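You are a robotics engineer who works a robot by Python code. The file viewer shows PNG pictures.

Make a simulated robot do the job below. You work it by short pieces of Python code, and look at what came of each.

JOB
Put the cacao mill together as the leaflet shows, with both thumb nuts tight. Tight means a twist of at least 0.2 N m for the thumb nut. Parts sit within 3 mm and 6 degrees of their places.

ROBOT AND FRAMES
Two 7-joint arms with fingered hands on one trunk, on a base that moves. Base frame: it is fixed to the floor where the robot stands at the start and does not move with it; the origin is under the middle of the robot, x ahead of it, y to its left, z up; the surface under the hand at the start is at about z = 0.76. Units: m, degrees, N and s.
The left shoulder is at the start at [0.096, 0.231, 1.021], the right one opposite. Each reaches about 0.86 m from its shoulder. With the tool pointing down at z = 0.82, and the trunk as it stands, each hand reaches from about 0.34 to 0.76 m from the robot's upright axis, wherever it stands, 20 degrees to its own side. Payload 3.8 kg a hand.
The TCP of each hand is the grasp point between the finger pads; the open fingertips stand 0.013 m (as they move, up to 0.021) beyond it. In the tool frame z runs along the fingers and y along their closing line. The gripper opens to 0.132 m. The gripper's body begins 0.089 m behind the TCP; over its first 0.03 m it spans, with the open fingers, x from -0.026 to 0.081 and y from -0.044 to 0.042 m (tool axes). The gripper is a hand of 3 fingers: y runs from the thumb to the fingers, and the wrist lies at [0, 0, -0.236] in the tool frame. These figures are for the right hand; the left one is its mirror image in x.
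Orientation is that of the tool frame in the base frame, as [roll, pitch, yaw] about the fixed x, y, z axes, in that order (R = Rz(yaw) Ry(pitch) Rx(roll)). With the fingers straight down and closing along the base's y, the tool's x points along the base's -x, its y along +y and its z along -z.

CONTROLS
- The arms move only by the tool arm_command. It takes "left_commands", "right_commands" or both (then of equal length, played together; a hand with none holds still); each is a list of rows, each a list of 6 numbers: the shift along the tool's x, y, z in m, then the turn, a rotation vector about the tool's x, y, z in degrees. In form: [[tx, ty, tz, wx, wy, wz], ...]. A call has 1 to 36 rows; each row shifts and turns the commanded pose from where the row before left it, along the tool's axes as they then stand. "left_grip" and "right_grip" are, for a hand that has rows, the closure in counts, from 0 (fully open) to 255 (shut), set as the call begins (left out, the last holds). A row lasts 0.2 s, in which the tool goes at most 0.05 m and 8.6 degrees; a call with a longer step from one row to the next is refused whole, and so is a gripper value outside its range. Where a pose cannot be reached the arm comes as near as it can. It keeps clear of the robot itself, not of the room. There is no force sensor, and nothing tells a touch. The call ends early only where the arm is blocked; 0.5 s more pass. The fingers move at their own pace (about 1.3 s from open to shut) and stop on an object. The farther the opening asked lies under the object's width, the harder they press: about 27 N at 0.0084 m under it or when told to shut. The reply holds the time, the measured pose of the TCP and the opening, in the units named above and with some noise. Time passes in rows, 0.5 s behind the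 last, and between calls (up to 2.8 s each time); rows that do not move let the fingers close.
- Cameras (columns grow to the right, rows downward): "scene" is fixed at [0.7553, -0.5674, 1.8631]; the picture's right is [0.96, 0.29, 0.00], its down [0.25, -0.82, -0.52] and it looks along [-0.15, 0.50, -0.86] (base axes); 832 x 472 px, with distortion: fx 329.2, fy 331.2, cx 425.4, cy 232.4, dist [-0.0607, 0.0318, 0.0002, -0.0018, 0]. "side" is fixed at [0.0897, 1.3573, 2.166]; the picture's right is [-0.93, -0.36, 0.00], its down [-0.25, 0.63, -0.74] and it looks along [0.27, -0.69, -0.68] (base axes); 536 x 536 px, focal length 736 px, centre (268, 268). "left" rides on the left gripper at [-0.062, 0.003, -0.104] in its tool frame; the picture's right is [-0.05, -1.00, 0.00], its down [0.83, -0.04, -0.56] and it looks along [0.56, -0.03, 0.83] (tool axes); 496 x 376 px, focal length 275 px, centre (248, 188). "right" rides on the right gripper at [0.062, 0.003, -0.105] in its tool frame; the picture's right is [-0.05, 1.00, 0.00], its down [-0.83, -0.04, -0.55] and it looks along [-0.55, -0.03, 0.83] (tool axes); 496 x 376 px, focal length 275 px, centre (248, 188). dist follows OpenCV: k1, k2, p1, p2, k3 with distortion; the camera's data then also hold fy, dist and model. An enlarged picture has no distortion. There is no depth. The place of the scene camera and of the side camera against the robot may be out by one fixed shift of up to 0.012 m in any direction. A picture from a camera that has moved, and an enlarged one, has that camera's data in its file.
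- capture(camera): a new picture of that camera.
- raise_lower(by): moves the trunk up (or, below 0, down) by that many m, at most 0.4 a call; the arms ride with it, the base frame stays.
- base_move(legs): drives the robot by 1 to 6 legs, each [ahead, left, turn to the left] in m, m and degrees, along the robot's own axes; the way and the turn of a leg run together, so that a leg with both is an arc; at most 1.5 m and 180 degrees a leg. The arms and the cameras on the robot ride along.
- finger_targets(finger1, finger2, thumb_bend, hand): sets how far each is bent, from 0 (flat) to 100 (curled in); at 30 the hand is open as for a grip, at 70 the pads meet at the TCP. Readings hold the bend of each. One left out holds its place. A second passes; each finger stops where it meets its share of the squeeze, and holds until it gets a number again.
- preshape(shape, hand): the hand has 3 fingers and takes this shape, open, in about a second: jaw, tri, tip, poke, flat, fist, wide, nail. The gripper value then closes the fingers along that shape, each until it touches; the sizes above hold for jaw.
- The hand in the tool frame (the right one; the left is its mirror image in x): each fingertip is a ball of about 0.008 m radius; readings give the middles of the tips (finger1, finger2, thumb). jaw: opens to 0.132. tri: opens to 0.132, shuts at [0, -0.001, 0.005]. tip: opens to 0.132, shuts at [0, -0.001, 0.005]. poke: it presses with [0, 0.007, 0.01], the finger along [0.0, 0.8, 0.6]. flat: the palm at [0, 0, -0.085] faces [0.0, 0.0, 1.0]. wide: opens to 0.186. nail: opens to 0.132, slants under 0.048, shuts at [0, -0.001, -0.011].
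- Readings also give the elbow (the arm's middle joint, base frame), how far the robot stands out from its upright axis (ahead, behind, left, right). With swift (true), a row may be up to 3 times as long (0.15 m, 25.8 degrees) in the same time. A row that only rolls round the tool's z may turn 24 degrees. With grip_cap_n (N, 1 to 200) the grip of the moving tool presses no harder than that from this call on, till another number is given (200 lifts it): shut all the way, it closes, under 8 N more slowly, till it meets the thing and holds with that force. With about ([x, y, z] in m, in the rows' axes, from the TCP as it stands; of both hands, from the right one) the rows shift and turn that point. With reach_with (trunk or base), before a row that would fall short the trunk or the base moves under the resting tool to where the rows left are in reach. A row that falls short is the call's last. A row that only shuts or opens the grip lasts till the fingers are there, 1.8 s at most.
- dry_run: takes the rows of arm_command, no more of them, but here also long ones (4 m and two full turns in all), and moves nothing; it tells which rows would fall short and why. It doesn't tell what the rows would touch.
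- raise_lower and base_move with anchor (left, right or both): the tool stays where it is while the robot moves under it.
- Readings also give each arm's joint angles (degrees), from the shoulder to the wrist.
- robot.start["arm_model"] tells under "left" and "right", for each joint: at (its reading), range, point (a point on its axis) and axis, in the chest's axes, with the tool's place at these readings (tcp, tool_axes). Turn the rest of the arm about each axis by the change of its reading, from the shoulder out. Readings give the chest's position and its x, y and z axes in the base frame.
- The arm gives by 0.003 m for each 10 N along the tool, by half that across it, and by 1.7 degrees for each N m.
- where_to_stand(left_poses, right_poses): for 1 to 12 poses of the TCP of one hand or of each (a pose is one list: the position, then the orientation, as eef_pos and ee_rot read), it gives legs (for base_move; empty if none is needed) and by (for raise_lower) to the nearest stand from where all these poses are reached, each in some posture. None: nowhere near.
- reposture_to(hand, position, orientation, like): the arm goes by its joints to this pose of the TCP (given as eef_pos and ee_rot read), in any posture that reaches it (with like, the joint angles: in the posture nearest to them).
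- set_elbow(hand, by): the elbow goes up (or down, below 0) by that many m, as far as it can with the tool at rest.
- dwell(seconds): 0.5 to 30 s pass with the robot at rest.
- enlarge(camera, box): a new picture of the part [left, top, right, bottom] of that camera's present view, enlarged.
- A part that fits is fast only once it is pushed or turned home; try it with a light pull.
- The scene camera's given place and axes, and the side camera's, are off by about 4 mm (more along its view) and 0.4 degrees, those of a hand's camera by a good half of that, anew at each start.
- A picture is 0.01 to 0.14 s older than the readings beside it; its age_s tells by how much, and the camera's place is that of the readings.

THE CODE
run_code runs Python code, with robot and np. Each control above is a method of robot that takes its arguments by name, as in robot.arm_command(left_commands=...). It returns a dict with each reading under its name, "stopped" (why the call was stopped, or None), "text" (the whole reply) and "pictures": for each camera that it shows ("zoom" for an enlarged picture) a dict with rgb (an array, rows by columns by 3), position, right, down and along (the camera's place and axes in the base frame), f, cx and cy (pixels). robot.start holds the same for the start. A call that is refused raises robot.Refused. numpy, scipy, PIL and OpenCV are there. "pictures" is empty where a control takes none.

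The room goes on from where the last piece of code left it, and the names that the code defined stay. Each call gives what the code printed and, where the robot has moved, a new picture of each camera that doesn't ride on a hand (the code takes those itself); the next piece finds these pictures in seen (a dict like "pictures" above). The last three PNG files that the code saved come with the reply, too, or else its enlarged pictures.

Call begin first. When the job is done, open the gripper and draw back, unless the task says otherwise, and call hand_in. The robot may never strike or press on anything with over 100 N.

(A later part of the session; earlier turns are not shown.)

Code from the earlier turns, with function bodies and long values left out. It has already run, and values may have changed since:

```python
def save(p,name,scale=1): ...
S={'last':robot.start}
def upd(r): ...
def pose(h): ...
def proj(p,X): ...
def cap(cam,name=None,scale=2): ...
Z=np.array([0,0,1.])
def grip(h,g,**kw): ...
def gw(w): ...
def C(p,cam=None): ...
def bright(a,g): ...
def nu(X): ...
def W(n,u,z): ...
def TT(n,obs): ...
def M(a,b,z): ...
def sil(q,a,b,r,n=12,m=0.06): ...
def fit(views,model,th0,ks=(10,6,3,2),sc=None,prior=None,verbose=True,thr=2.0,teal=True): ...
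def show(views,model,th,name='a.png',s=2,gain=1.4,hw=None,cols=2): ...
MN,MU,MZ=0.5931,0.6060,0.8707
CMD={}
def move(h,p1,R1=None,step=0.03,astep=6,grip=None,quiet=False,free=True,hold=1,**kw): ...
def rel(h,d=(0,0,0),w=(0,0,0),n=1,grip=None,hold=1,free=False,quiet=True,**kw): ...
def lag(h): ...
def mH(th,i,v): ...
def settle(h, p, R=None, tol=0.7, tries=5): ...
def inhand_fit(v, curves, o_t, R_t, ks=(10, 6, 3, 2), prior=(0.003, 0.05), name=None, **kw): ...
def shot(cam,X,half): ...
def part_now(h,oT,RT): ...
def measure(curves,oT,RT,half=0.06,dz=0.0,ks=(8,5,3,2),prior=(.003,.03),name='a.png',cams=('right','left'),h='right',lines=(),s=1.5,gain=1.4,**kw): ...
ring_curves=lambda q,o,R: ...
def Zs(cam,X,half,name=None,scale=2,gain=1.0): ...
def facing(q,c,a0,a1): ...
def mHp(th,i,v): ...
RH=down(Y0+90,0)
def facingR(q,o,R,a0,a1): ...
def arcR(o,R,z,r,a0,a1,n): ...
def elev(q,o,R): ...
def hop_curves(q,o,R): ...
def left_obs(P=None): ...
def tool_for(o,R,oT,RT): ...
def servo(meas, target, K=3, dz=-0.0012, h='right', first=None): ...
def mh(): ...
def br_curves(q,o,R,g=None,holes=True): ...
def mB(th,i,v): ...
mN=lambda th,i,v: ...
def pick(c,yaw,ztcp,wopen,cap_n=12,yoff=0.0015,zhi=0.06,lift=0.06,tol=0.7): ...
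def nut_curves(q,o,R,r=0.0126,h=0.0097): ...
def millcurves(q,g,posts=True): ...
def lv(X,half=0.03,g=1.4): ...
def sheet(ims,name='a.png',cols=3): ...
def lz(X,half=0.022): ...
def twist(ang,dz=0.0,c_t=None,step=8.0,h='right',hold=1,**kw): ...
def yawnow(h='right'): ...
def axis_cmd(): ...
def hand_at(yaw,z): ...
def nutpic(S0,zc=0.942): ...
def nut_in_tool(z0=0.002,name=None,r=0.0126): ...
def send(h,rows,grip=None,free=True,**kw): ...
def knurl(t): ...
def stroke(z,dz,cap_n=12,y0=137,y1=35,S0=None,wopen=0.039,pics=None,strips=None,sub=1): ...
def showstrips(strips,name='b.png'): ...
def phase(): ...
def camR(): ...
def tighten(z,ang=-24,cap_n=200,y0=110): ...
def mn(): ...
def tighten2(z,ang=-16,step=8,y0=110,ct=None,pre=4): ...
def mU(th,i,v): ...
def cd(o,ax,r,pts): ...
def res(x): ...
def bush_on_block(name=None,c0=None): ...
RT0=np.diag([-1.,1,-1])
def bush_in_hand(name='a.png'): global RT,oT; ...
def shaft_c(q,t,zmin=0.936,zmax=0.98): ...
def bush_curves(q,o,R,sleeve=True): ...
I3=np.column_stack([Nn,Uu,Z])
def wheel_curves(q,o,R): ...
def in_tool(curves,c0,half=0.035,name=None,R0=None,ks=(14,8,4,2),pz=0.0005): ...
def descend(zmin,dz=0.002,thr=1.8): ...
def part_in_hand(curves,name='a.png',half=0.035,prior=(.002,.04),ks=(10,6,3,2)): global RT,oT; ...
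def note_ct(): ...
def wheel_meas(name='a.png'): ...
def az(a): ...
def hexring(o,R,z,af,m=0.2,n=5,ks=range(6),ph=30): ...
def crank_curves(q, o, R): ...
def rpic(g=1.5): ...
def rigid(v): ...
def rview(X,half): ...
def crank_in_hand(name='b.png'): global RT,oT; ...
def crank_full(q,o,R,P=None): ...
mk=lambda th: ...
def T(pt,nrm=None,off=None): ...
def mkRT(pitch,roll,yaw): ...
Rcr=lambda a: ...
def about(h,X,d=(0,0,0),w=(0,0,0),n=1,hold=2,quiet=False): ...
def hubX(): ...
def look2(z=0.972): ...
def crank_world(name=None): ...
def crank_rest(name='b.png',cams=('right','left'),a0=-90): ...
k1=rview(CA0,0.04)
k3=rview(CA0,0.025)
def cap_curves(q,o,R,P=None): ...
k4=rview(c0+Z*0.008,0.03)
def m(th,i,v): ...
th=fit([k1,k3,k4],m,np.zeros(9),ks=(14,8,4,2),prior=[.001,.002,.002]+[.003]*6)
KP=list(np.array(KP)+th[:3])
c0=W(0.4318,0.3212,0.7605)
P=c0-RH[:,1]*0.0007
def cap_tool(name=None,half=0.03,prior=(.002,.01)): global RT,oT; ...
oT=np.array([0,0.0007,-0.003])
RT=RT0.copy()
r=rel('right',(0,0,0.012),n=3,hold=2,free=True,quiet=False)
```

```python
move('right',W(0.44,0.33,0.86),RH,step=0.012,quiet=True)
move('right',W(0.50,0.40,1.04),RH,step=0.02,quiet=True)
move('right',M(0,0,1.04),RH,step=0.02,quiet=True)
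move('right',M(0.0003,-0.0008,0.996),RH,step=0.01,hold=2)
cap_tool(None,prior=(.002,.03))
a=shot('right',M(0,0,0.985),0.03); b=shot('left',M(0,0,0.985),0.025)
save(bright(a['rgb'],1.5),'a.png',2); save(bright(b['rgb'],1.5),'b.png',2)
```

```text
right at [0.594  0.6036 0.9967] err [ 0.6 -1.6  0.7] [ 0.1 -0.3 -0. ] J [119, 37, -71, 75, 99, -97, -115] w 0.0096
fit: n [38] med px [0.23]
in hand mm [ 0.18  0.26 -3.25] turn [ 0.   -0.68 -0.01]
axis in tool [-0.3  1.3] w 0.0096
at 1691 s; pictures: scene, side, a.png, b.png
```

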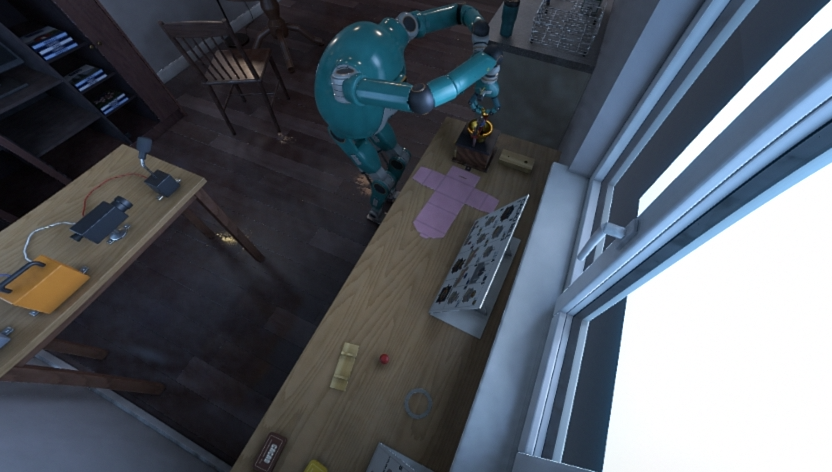

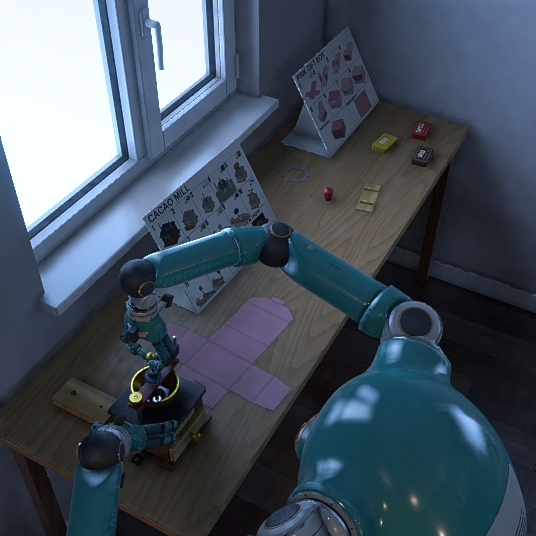

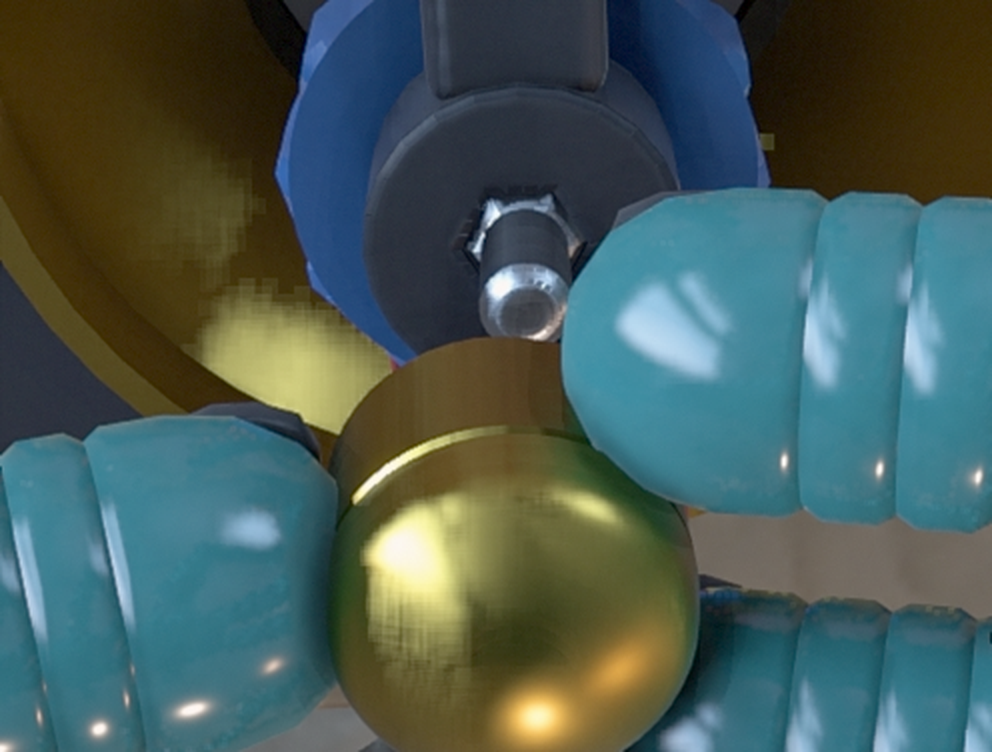

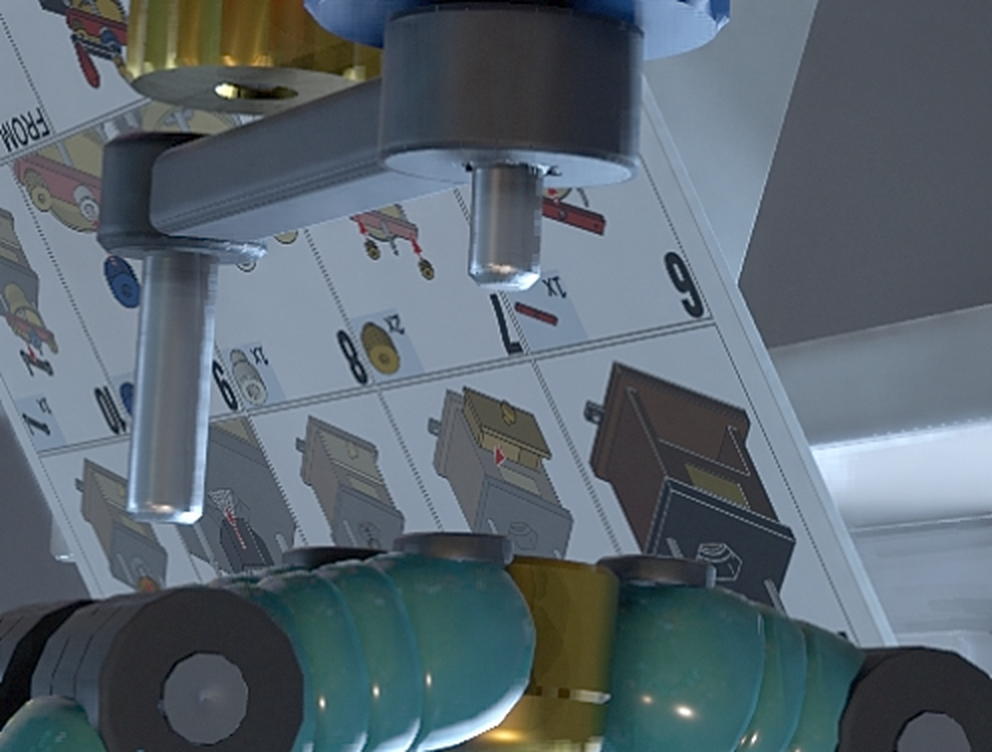

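```python
def mm(X): return np.round((nu(X)-[MN,MU,0])*1000,2)
TIP=TT('tip',[(a['q'],527,316,2),(b['q'],504,286,2)]); print(mm(TIP))
def cap_c2(q,o,R):
    if elev(q,o,R)>25: return cap_curves(q,o,R)
    s=sil(q,o+R[:,2]*0.002,o+R[:,2]*0.009,KP[0],10); 
    k=int(proj(q,s[0][0])[0]<proj(q,s[1][0])[0])
    f=facingR(q,o,R,0,0)[0]; d=R.T@(s[k][0]-o); sg=np.sign(((np.degrees(np.arctan2(d[1],d[0]))-f+180)%360)-180)
    return [s[k],arcR(o,R,0.0002,KP[0]-0.0002,f+sg*10,f+sg*55,8),arcR(o,R,KP[1]+0.0003,KP[0],f+sg*20,f+sg*70,8)]
def cap_meas(vs=None,name='a.png'):
    o0,R0=part_now('right',oT,RT)
    vs=vs or [shot('right',o0+Z*0.002,0.03),shot('left',o0-Z*0.003,0.025)]
    o0=o0+W(0.0005,0.0003,-0.001)
    def m(th,i,v): return v['q'],cap_c2(v['q'],o0+W(*th[:3]),R0)
    th=fit(vs,m,np.zeros(3),ks=(14,8,4,2),prior=[.003]*3); o=o0+W(*th[:3]); S['vs']=vs
    print('cap',mm(o),'lag',np.round(lag('right'),1))
    if name: show(vs,m,th,name,s=1.5)
    return o
o=cap_meas([a,b])
```

```text
tip [0.5927 0.6054 0.9767] [0.21 0.21]
[ -0.42  -0.61 976.73]
fit: n [27, 16] med px [0.26, 0.34]
cap [  0.9   -1.9  999.39] lag [ 0.5 -1.3  0.5]
at 1691 s; pictures: a.png
```

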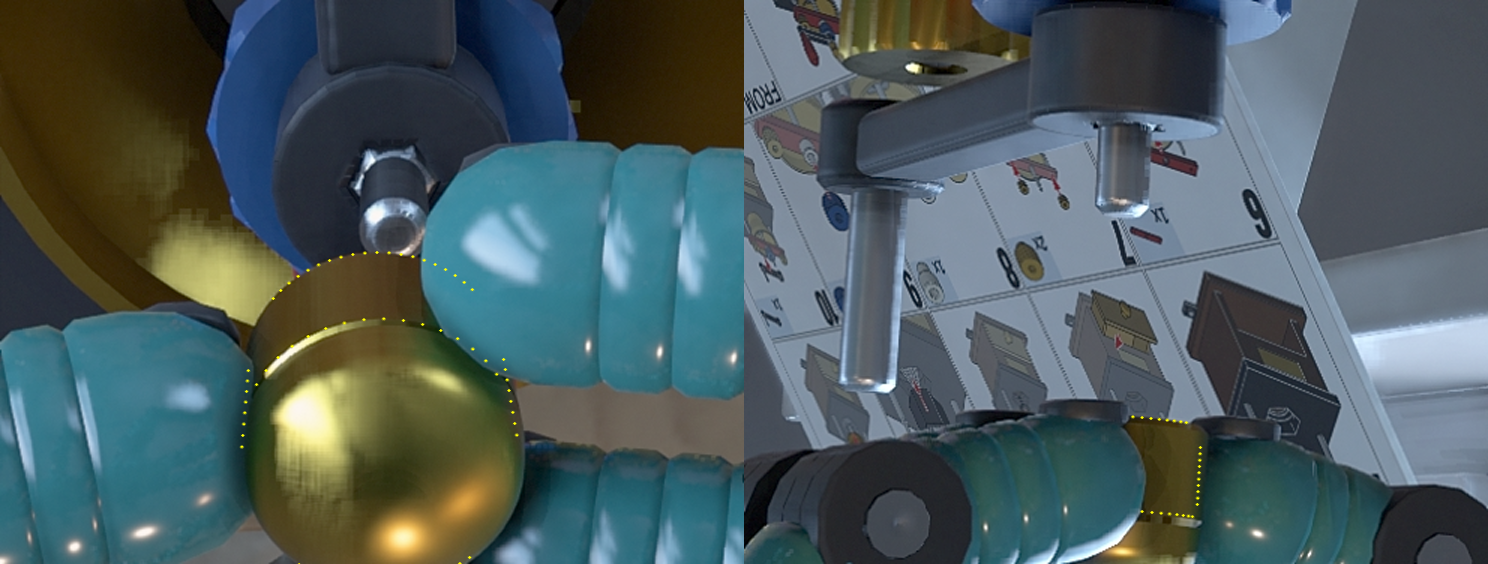

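```python
X=CMD['right'][0]+CMD['right'][1]@oT
about('right',X,(-0.0008,0.0005,-0.0185),(0,1.0,0),n=5,hold=2)
print(np.round(np.degrees(nu(part_now('right',oT,RT)[1][:,2])[:2]),1))
servo(lambda: cap_meas(),TIP,K=3,dz=-0.0008)
o=cap_meas()
```

```text
right at [0.5936 0.6052 0.9783] lag [ 1.  -0.2  0.6] w 0.0096
[-0.5  0.2]
fit: n [39, 18] med px [0.34, 1.02]
cap [  0.3   -0.83 980.92] lag [ 1.  -0.2  0.6]
  off [ 0.72 -0.22] z 0.9809 -> step [-0.72  0.22]
fit: n [37, 17] med px [0.41, 0.47]
cap [ -0.26  -0.93 979.67] lag [0.4 0.3 0.1]
  off [ 0.16 -0.32] z 0.9797 -> step [-0.08  0.16]
fit: n [37, 17] med px [0.3, 0.9]
cap [ -0.31  -0.73 979.72] lag [0.4 0.2 0.9]
  off [ 0.11 -0.12] z 0.9797 -> step [-0.04  0.04]
fit: n [37, 17] med px [0.34, 0.48]
cap [ -0.53  -0.11 978.4 ] lag [ 0.5  0.8 -0.3]
at 1695 s; pictures: scene, side, a.png
```

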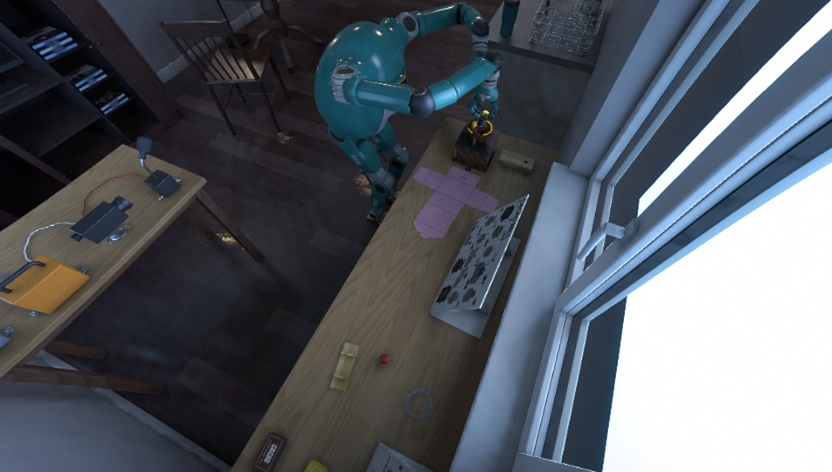

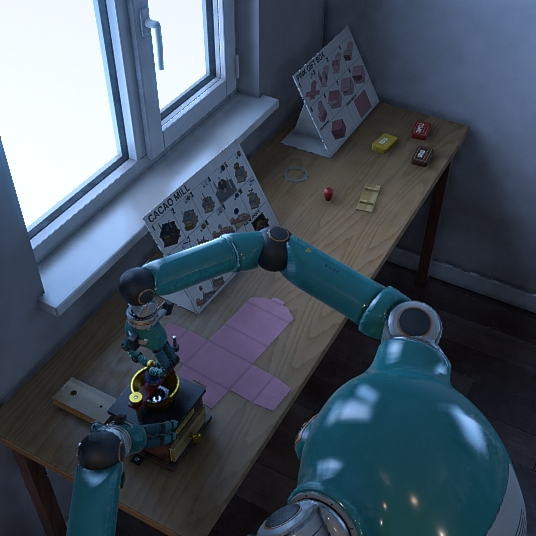

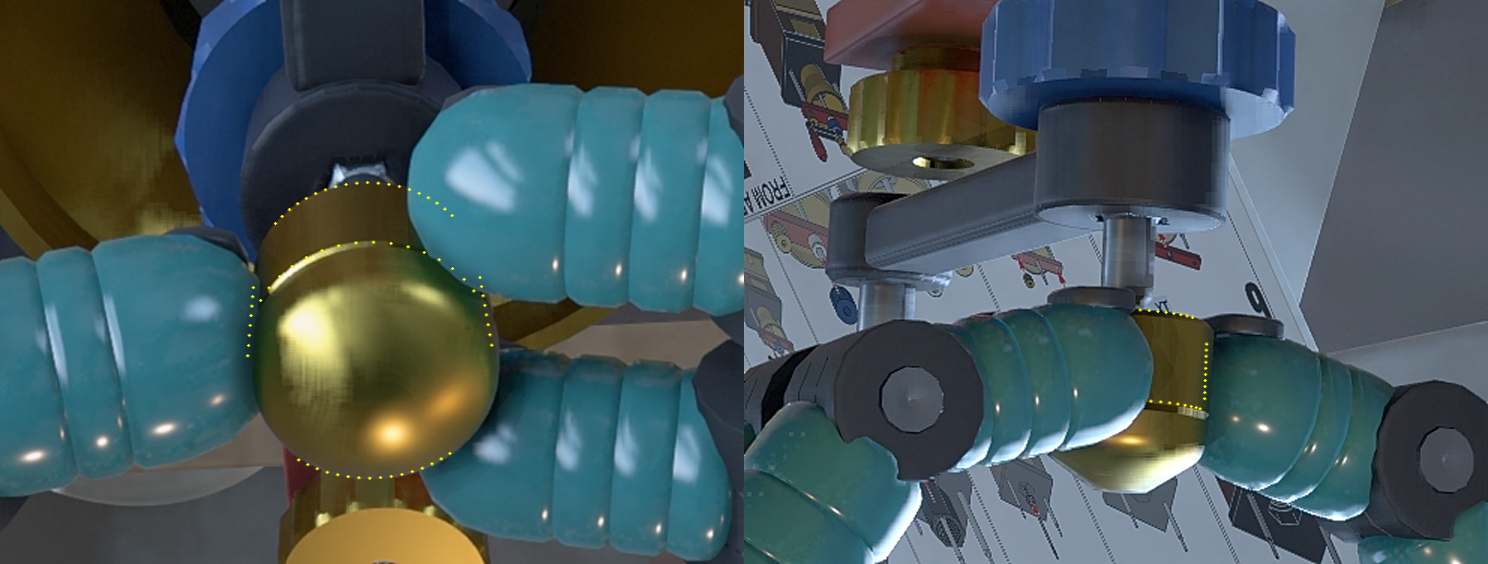

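```python
ims=[]
rel('right',(0.0004,0,0),n=1,hold=0)
for dz in (0.003,0.0025,0.0025):
    rel('right',(0,0,-dz),n=3,hold=2,quiet=False); o=cap_meas(name=None); ims+=[bright(v['rgb'],1.5) for v in S['vs']]
    cap_tool(None,prior=(.002,.03))
    if lag('right')[2]>2 or oT[2]<-0.005: break
sheet(ims[0::2]+ims[1::2],cols=len(ims)//2)
```

```text
right at [0.5928 0.6059 0.9725] lag [0.6 0.1 0.2] w 0.0096
fit: n [37, 19] med px [0.23, 0.41]
cap [ -0.25  -1.05 975.41] lag [0.6 0.1 0.2]
fit: n [39] med px [0.19]
in hand mm [ 0.44  0.28 -3.76] turn [ 0.25 -0.15 -0.  ]
axis in tool [-0.2  1.5] w 0.0096
right at [0.5914 0.6066 0.9711] lag [-0.7  0.8  1.3] w 0.0096
fit: n [36, 17] med px [0.35, 0.41]
cap [ -0.61  -0.05 973.18] lag [-0.7  0.8  1.3]
fit: n [39] med px [0.22]
in hand mm [ 0.54  0.06 -3.99] turn [ 2.36 -0.26 -0.01]
axis in tool [0.1 3.9] w 0.0096
right at [0.5921 0.6068 0.9687] lag [-0.   1.   1.4] w 0.0096
fit: n [35, 12] med px [0.35, 0.99]
cap [ -0.31  -0.29 970.82] lag [-0.   1.   1.4]
fit: n [39] med px [0.12]
in hand mm [ 0.41 -0.02 -3.85] turn [ 0.48 -0.07 -0.  ]
axis in tool [0.2 4.3] w 0.0096
at 1699 s; pictures: scene, side, a.png
```

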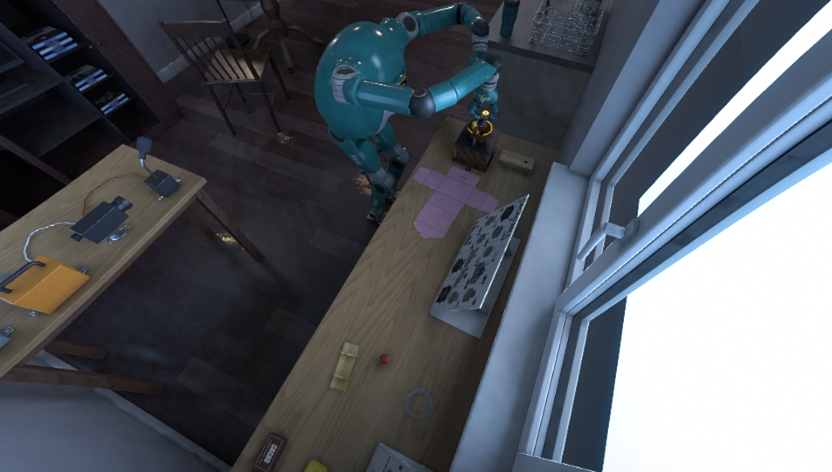

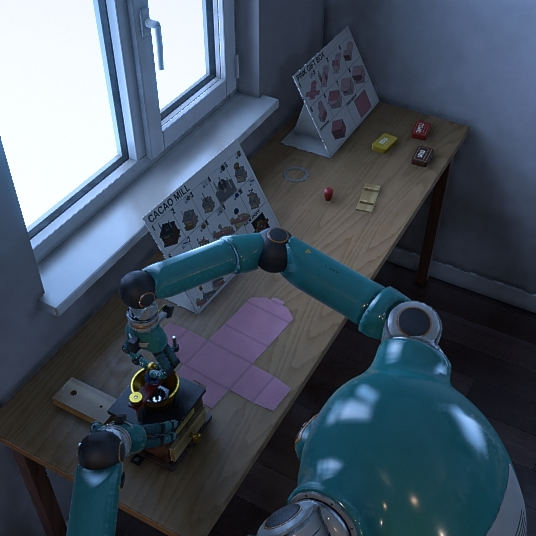

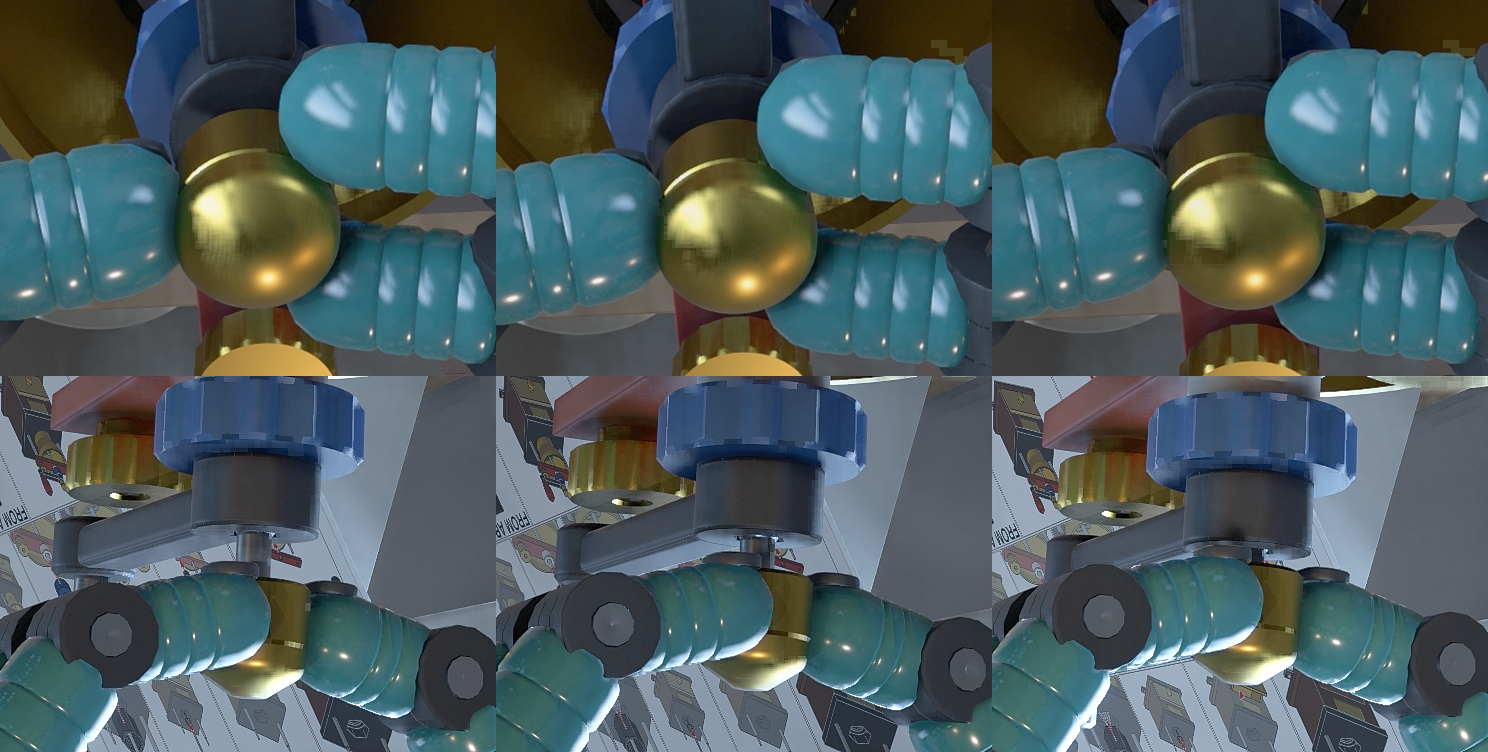

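```python
ims=[]
for dz in (0.0025,0.002):
    rel('right',(0.0003,0,-dz),n=3,hold=2,quiet=False); o=cap_meas(name=None); ims+=[bright(v['rgb'],1.5) for v in S['vs']]
    cap_tool(None,prior=(.002,.03))
    if lag('right')[2]>2.2 or oT[2]<-0.0055: break
sheet(ims[0::2]+ims[1::2],cols=len(ims)//2)
```

```text
right at [0.5921 0.6063 0.9659] lag [-0.2  0.5  1.1] w 0.0096
fit: n [37, 12] med px [0.42, 1.21]
cap [ -0.21  -0.35 968.24] lag [-0.2  0.5  1.1]
fit: n [38] med px [0.08]
in hand mm [ 0.38 -0.05 -3.81] turn [-0.07 -0.18 -0.01]
axis in tool [0.3 4.3] w 0.0096
right at [0.5923 0.606  0.9648] lag [-0.3  0.2  2. ] w 0.0098
fit: n [34, 14] med px [0.39, 0.92]
cap [  0.24  -0.13 967.45] lag [-0.3  0.2  2. ]
fit: n [35] med px [0.13]
in hand mm [ 0.43  0.04 -3.99] turn [ 0.02 -0.03 -0.  ]
axis in tool [0.4 4.3] w 0.0098
at 1701 s; pictures: scene, side, a.png
```

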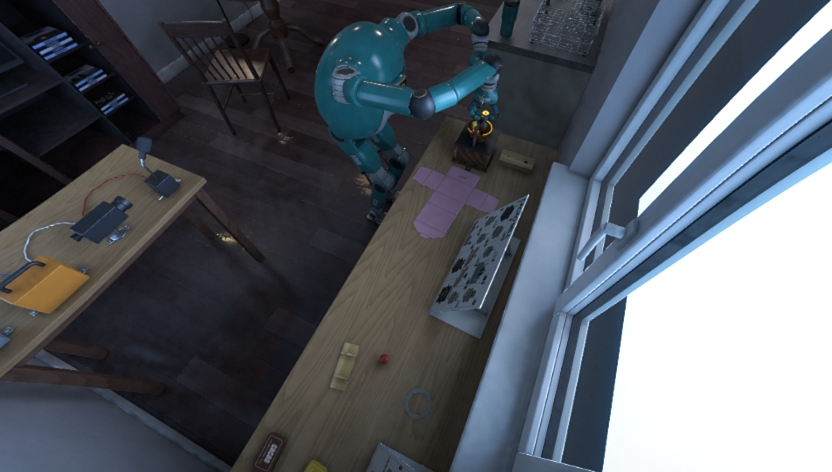

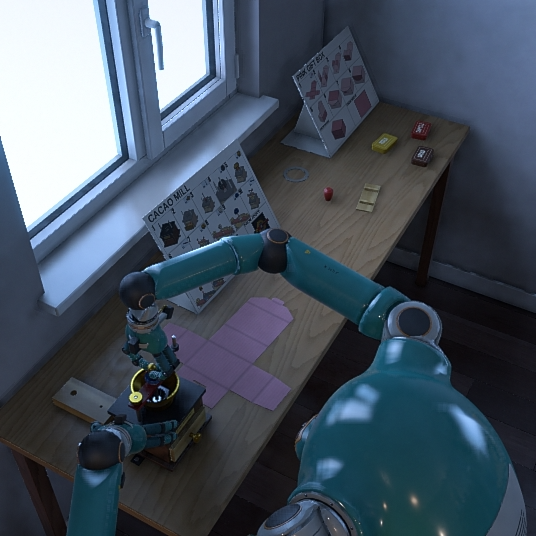

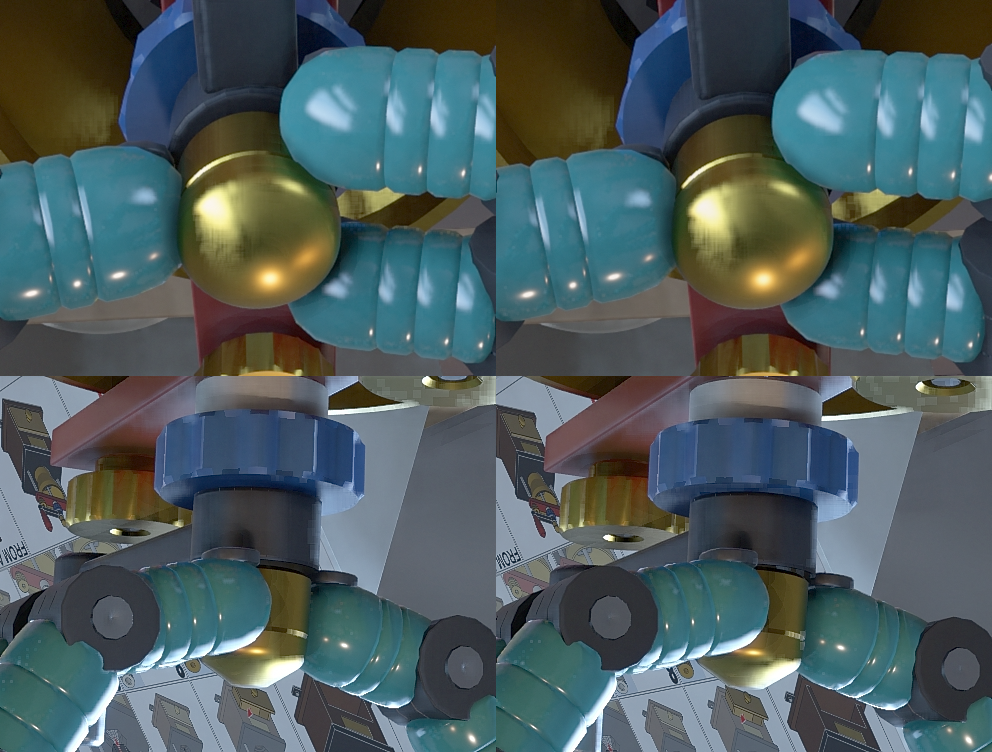

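```python
r=rel('right',(0,0,0.001),n=1,hold=1,quiet=False)
r=grip('right',gw(0.032)); r=rel('right',hold=1,quiet=False)
rel('right',(0,0,0.035),n=5,free=True,quiet=False)
b=shot('left',M(0,0,0.968),0.02); a=shot('right',M(0,0,0.97),0.025)
save(bright(b['rgb'],1.6),'a.png',2); save(bright(a['rgb'],1.5),'b.png',2)
```

```text
right at [0.5922 0.606  0.9649] lag [-0.4  0.2  1.1] w 0.0098
right at [0.5922 0.6061 0.9648] lag [-0.5  0.3  1. ] w 0.0316
right at [0.592  0.6059 0.9998] lag [-0.5  0.1  0.8] w 0.0316
at 1705 s; pictures: scene, side, a.png, b.png
```

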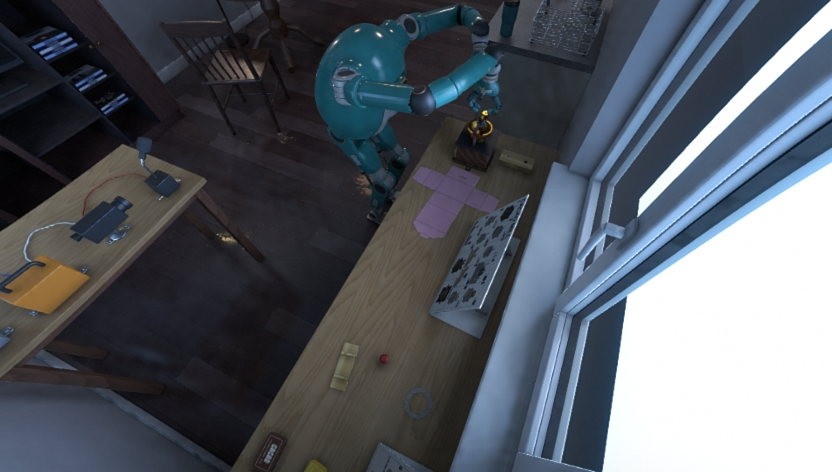

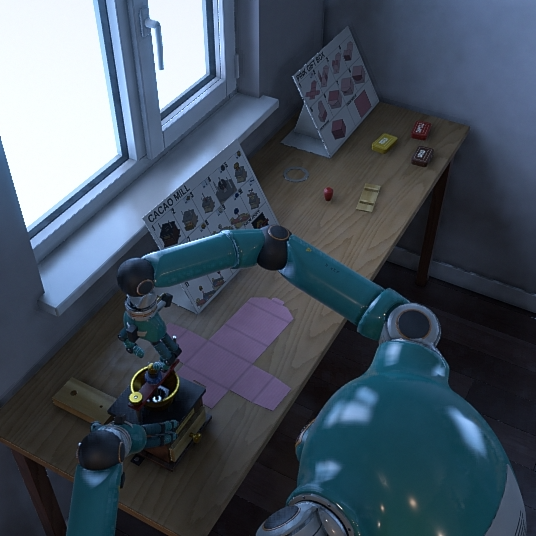

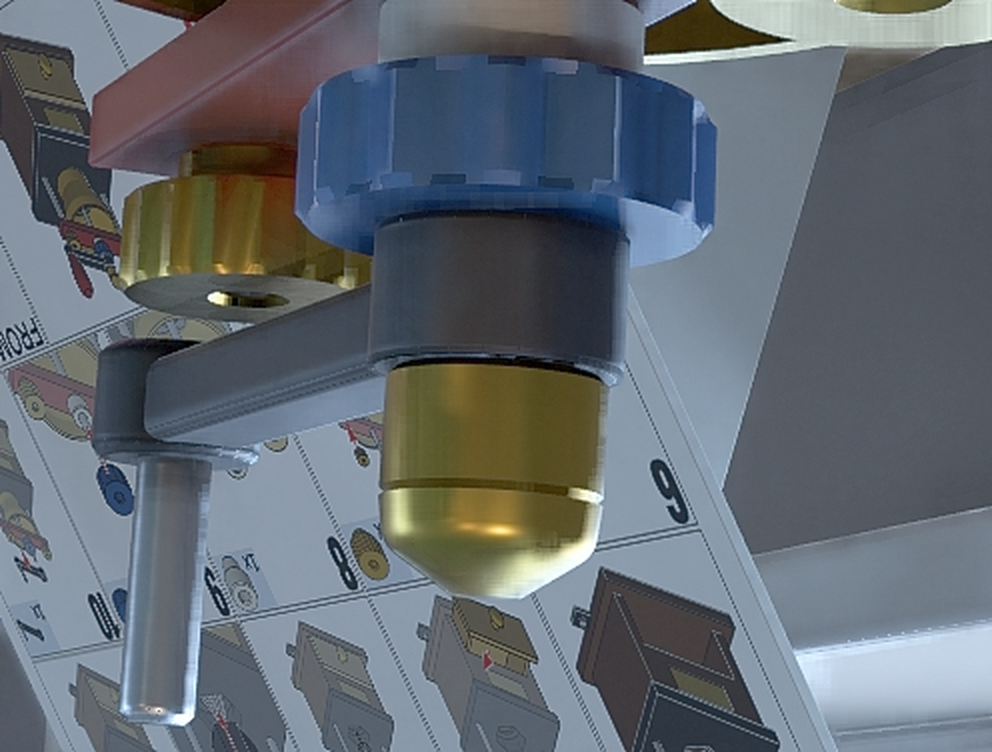

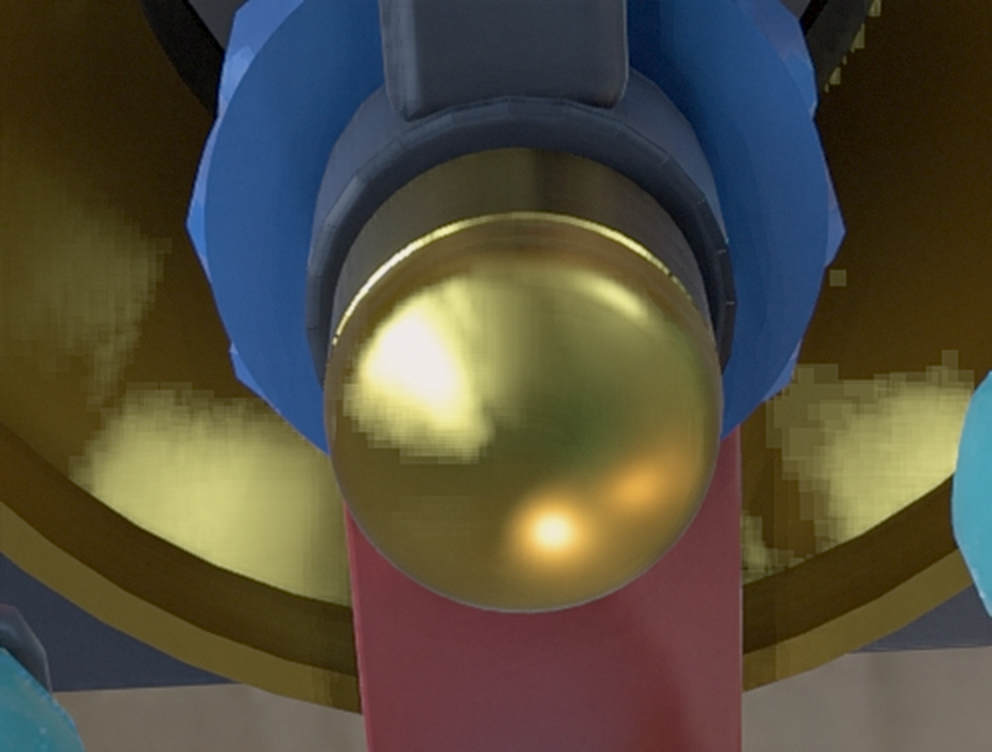

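```python
def cap_rest(name=None):
    vs=[shot('left',M(0,0,0.970),0.02)]
    o0=M(-0.0004,-0.0005,0.9662)
    def m(th,i,v):
        q=v['q']; o=o0+az(25)*th[0]+Z*th[1]
        return q,sil(q,o+Z*0.001,o+Z*0.009,KP[0],8)+[arcR(o,I3,0.0002,KP[0]-0.0002,*facingR(q,o,I3,-60,60),20),arcR(o,I3,KP[1],KP[0],*facingR(q,o,I3,-70,70),20)]
    th=fit(vs,m,np.zeros(2),ks=(5,3,2),prior=[.002]*2); print('cap z',round(o0[2]+th[1],5))
    if name: show(vs,m,th,name,s=2)
    return vs[0]
cb0=cap_rest('b.png')
rel('right',(0,0,0.04),n=4,free=True)
r=upd(robot.preshape(shape='poke',hand='right')); print(r['right_fingertips'],r['right_bend'],r['right_width'])
p,R=pose('right'); Zs('left',p,0.07,'a.png',gain=1.5); cap('right','c.png'); None
```

```text
fit: n [37] med px [0.33]
cap z 0.96687
[[0.0122, 0.0149, -0.0185], [-0.0124, 0.0169, -0.018], [-0.0006, 0.0274, -0.0141]] [73.0, 72.0, 100.0] 0.0002
at 1708 s; pictures: scene, side, b.png, a.png, c.png
```

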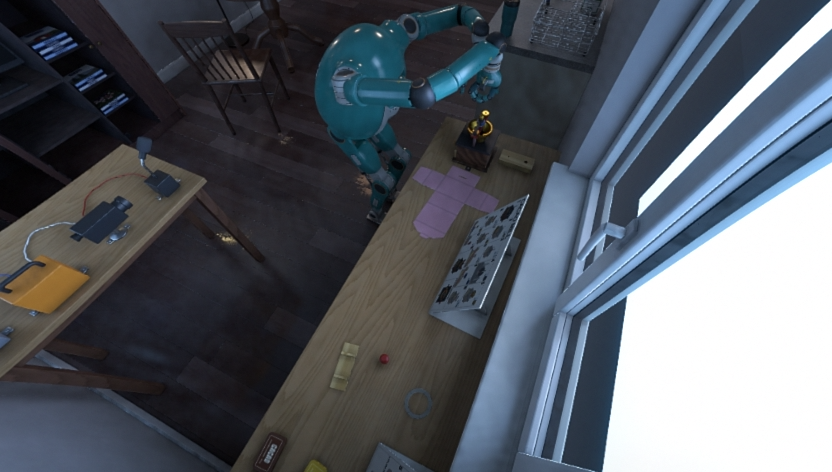

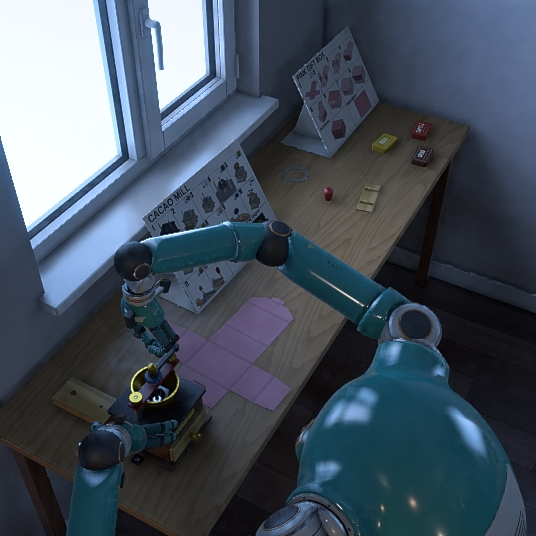

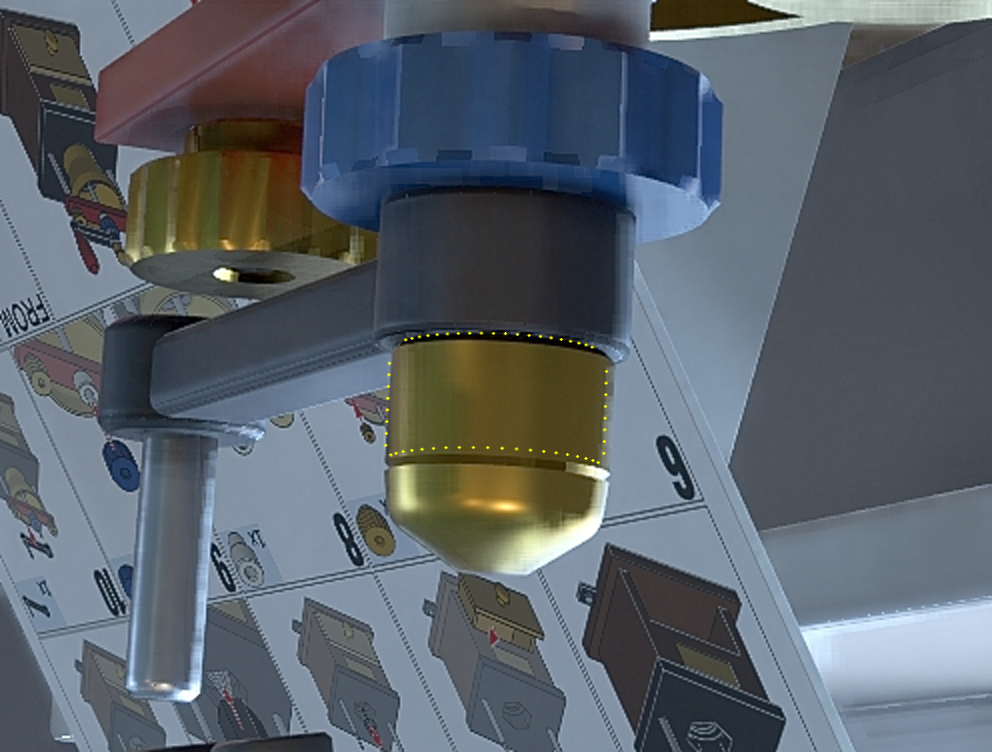

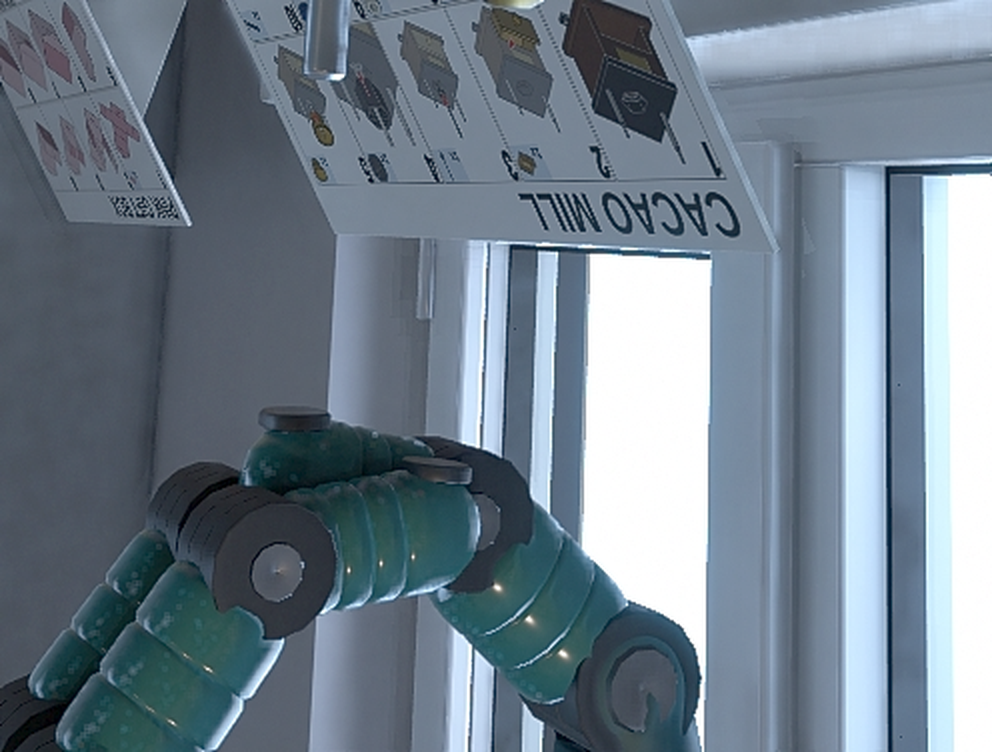

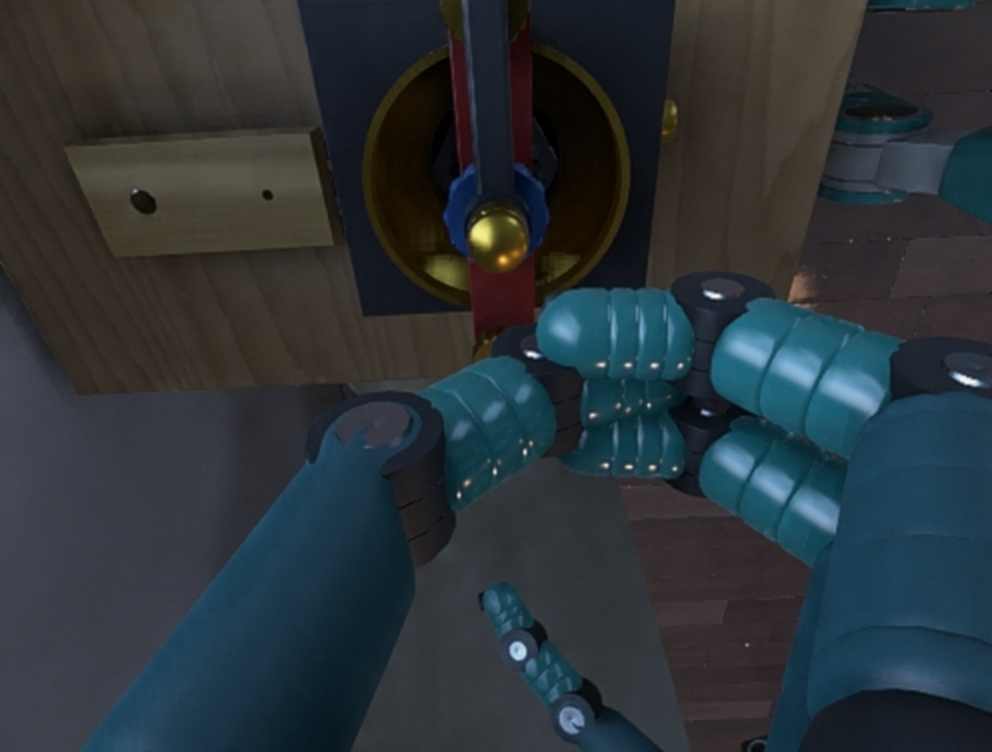

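```python
r=upd(robot.preshape(shape='nail',hand='right')); print(r['right_fingertips'],r['right_bend'],r['right_width'])
r=grip('right',gw(0.024),grip_cap_n=27); r=rel('right',hold=2); print(r['right_fingertips'],r['right_bend'],r['right_width'])
th_=np.array(r['right_fingertips'][2]); NAIL=np.array([0,th_[1]-0.001,-0.0025])
APEX=M(-0.0008,-0.0005,0.9865)
move('right',APEX+Z*0.012-RH@NAIL,RH,step=0.012,hold=2)
Zs('left',APEX,0.03,'a.png',gain=1.5); Zs('right',APEX,0.04,'b.png',gain=1.4); None
```

```text
[[0.0126, 0.072, 0.0051], [-0.0122, 0.072, 0.0055], [-0.0002, -0.0695, 0.0071]] [31.0, 31.0, 31.0] 0.1311
[[0.0117, 0.0201, -0.0102], [-0.0123, 0.02, -0.0099], [0.0, -0.0213, -0.012]] [68.0, 68.0, 52.0] 0.0234
right at [0.57   0.6049 0.9968] err [ 0.  -0.6  0.8] [-0.1  0.1  0.1] J [120, 39, -69, 82, 99, -99, -110] w 0.0234
at 1713 s; pictures: scene, side, a.png, b.png
```

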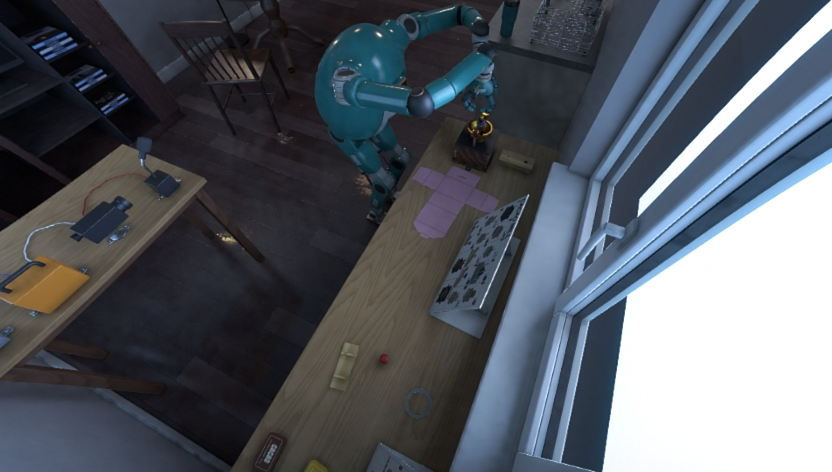

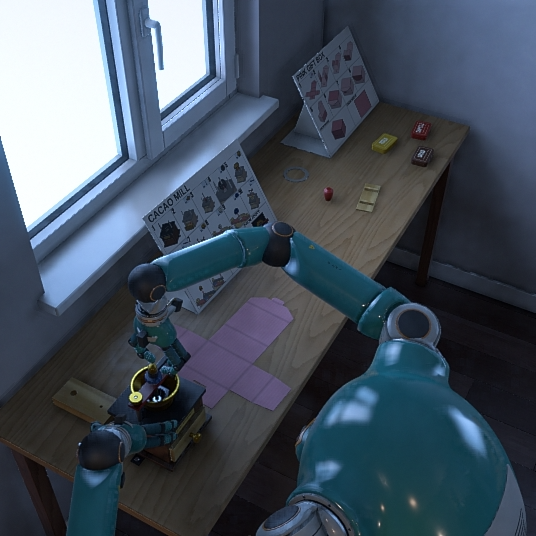

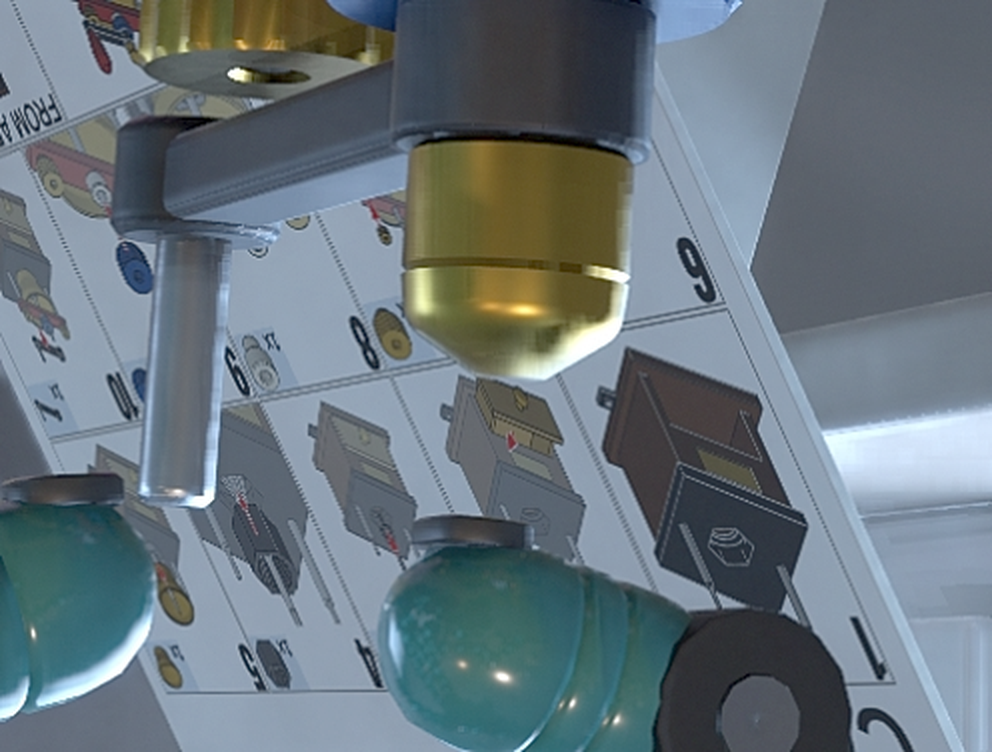

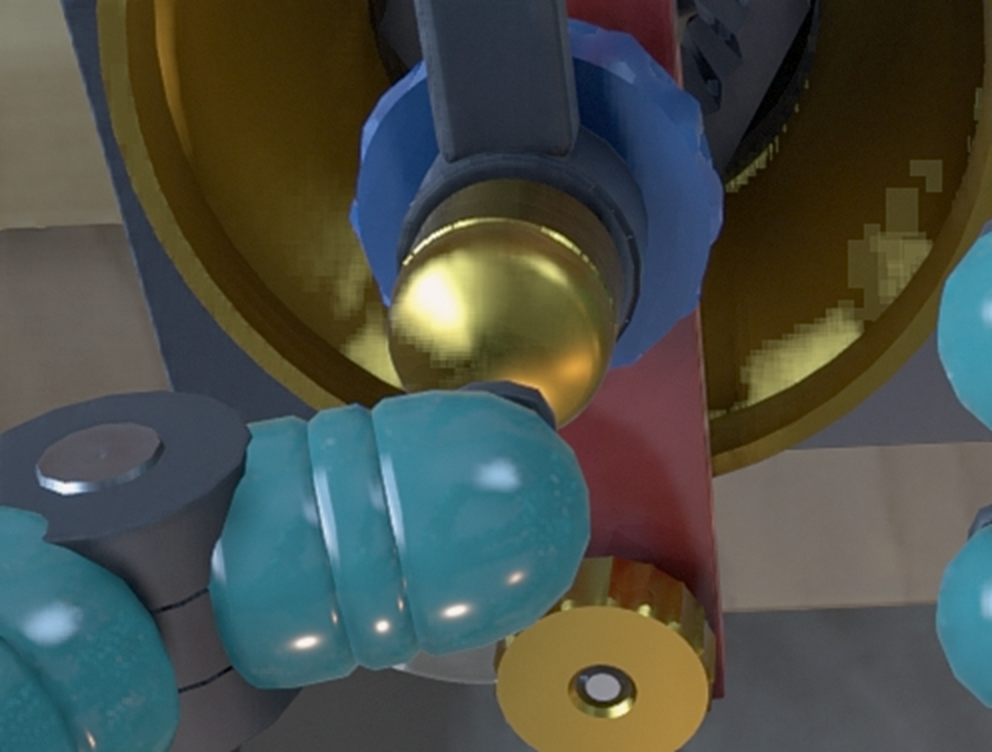

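```python
rel('right',(0.0032,0,-0.009),n=4,hold=2,quiet=False)
ims=[lv(M(0,0,0.975),0.02,1.5)]
for k in range(8):
    r=rel('right',(0,0,-0.0015),n=2,hold=2,quiet=False); print(r['right_fingertips'][2])
    if lag('right')[2]>4.3: break
ims.append(lv(M(0,0,0.975),0.02,1.5))
rel('right',(0,0,0.02),n=5,hold=1,free=True,quiet=False)
ims.append(lv(M(0,0,0.975),0.02,1.5)); sheet(ims)
cb1=cap_rest('b.png')
```

```text
right at [0.5721 0.6067 0.9879] lag [-1.1  1.4  0.8] w 0.0234
right at [0.5724 0.6055 0.9865] lag [-0.8  0.1  0.9] w 0.0234
[0.0, -0.0213, -0.012]
right at [0.5723 0.6053 0.9848] lag [-0.9 -0.1  0.7] w 0.0234
[0.0, -0.0213, -0.012]
right at [0.5723 0.6055 0.9843] lag [-0.9  0.1  1.7] w 0.0234
[0.0, -0.0213, -0.012]
right at [0.5735 0.6066 0.9836] lag [0.4 1.2 2.5] w 0.0238
[0.0, -0.0213, -0.012]
right at [0.5723 0.6069 0.984 ] lag [-0.9  1.5  4.4] w 0.0236
[0.0, -0.0213, -0.012]
right at [0.5731 0.6053 0.9999] lag [-0.1 -0.1  0.2] w 0.0238
fit: n [35] med px [0.28]
cap z 0.96692
at 1720 s; pictures: scene, side, a.png, b.png
```

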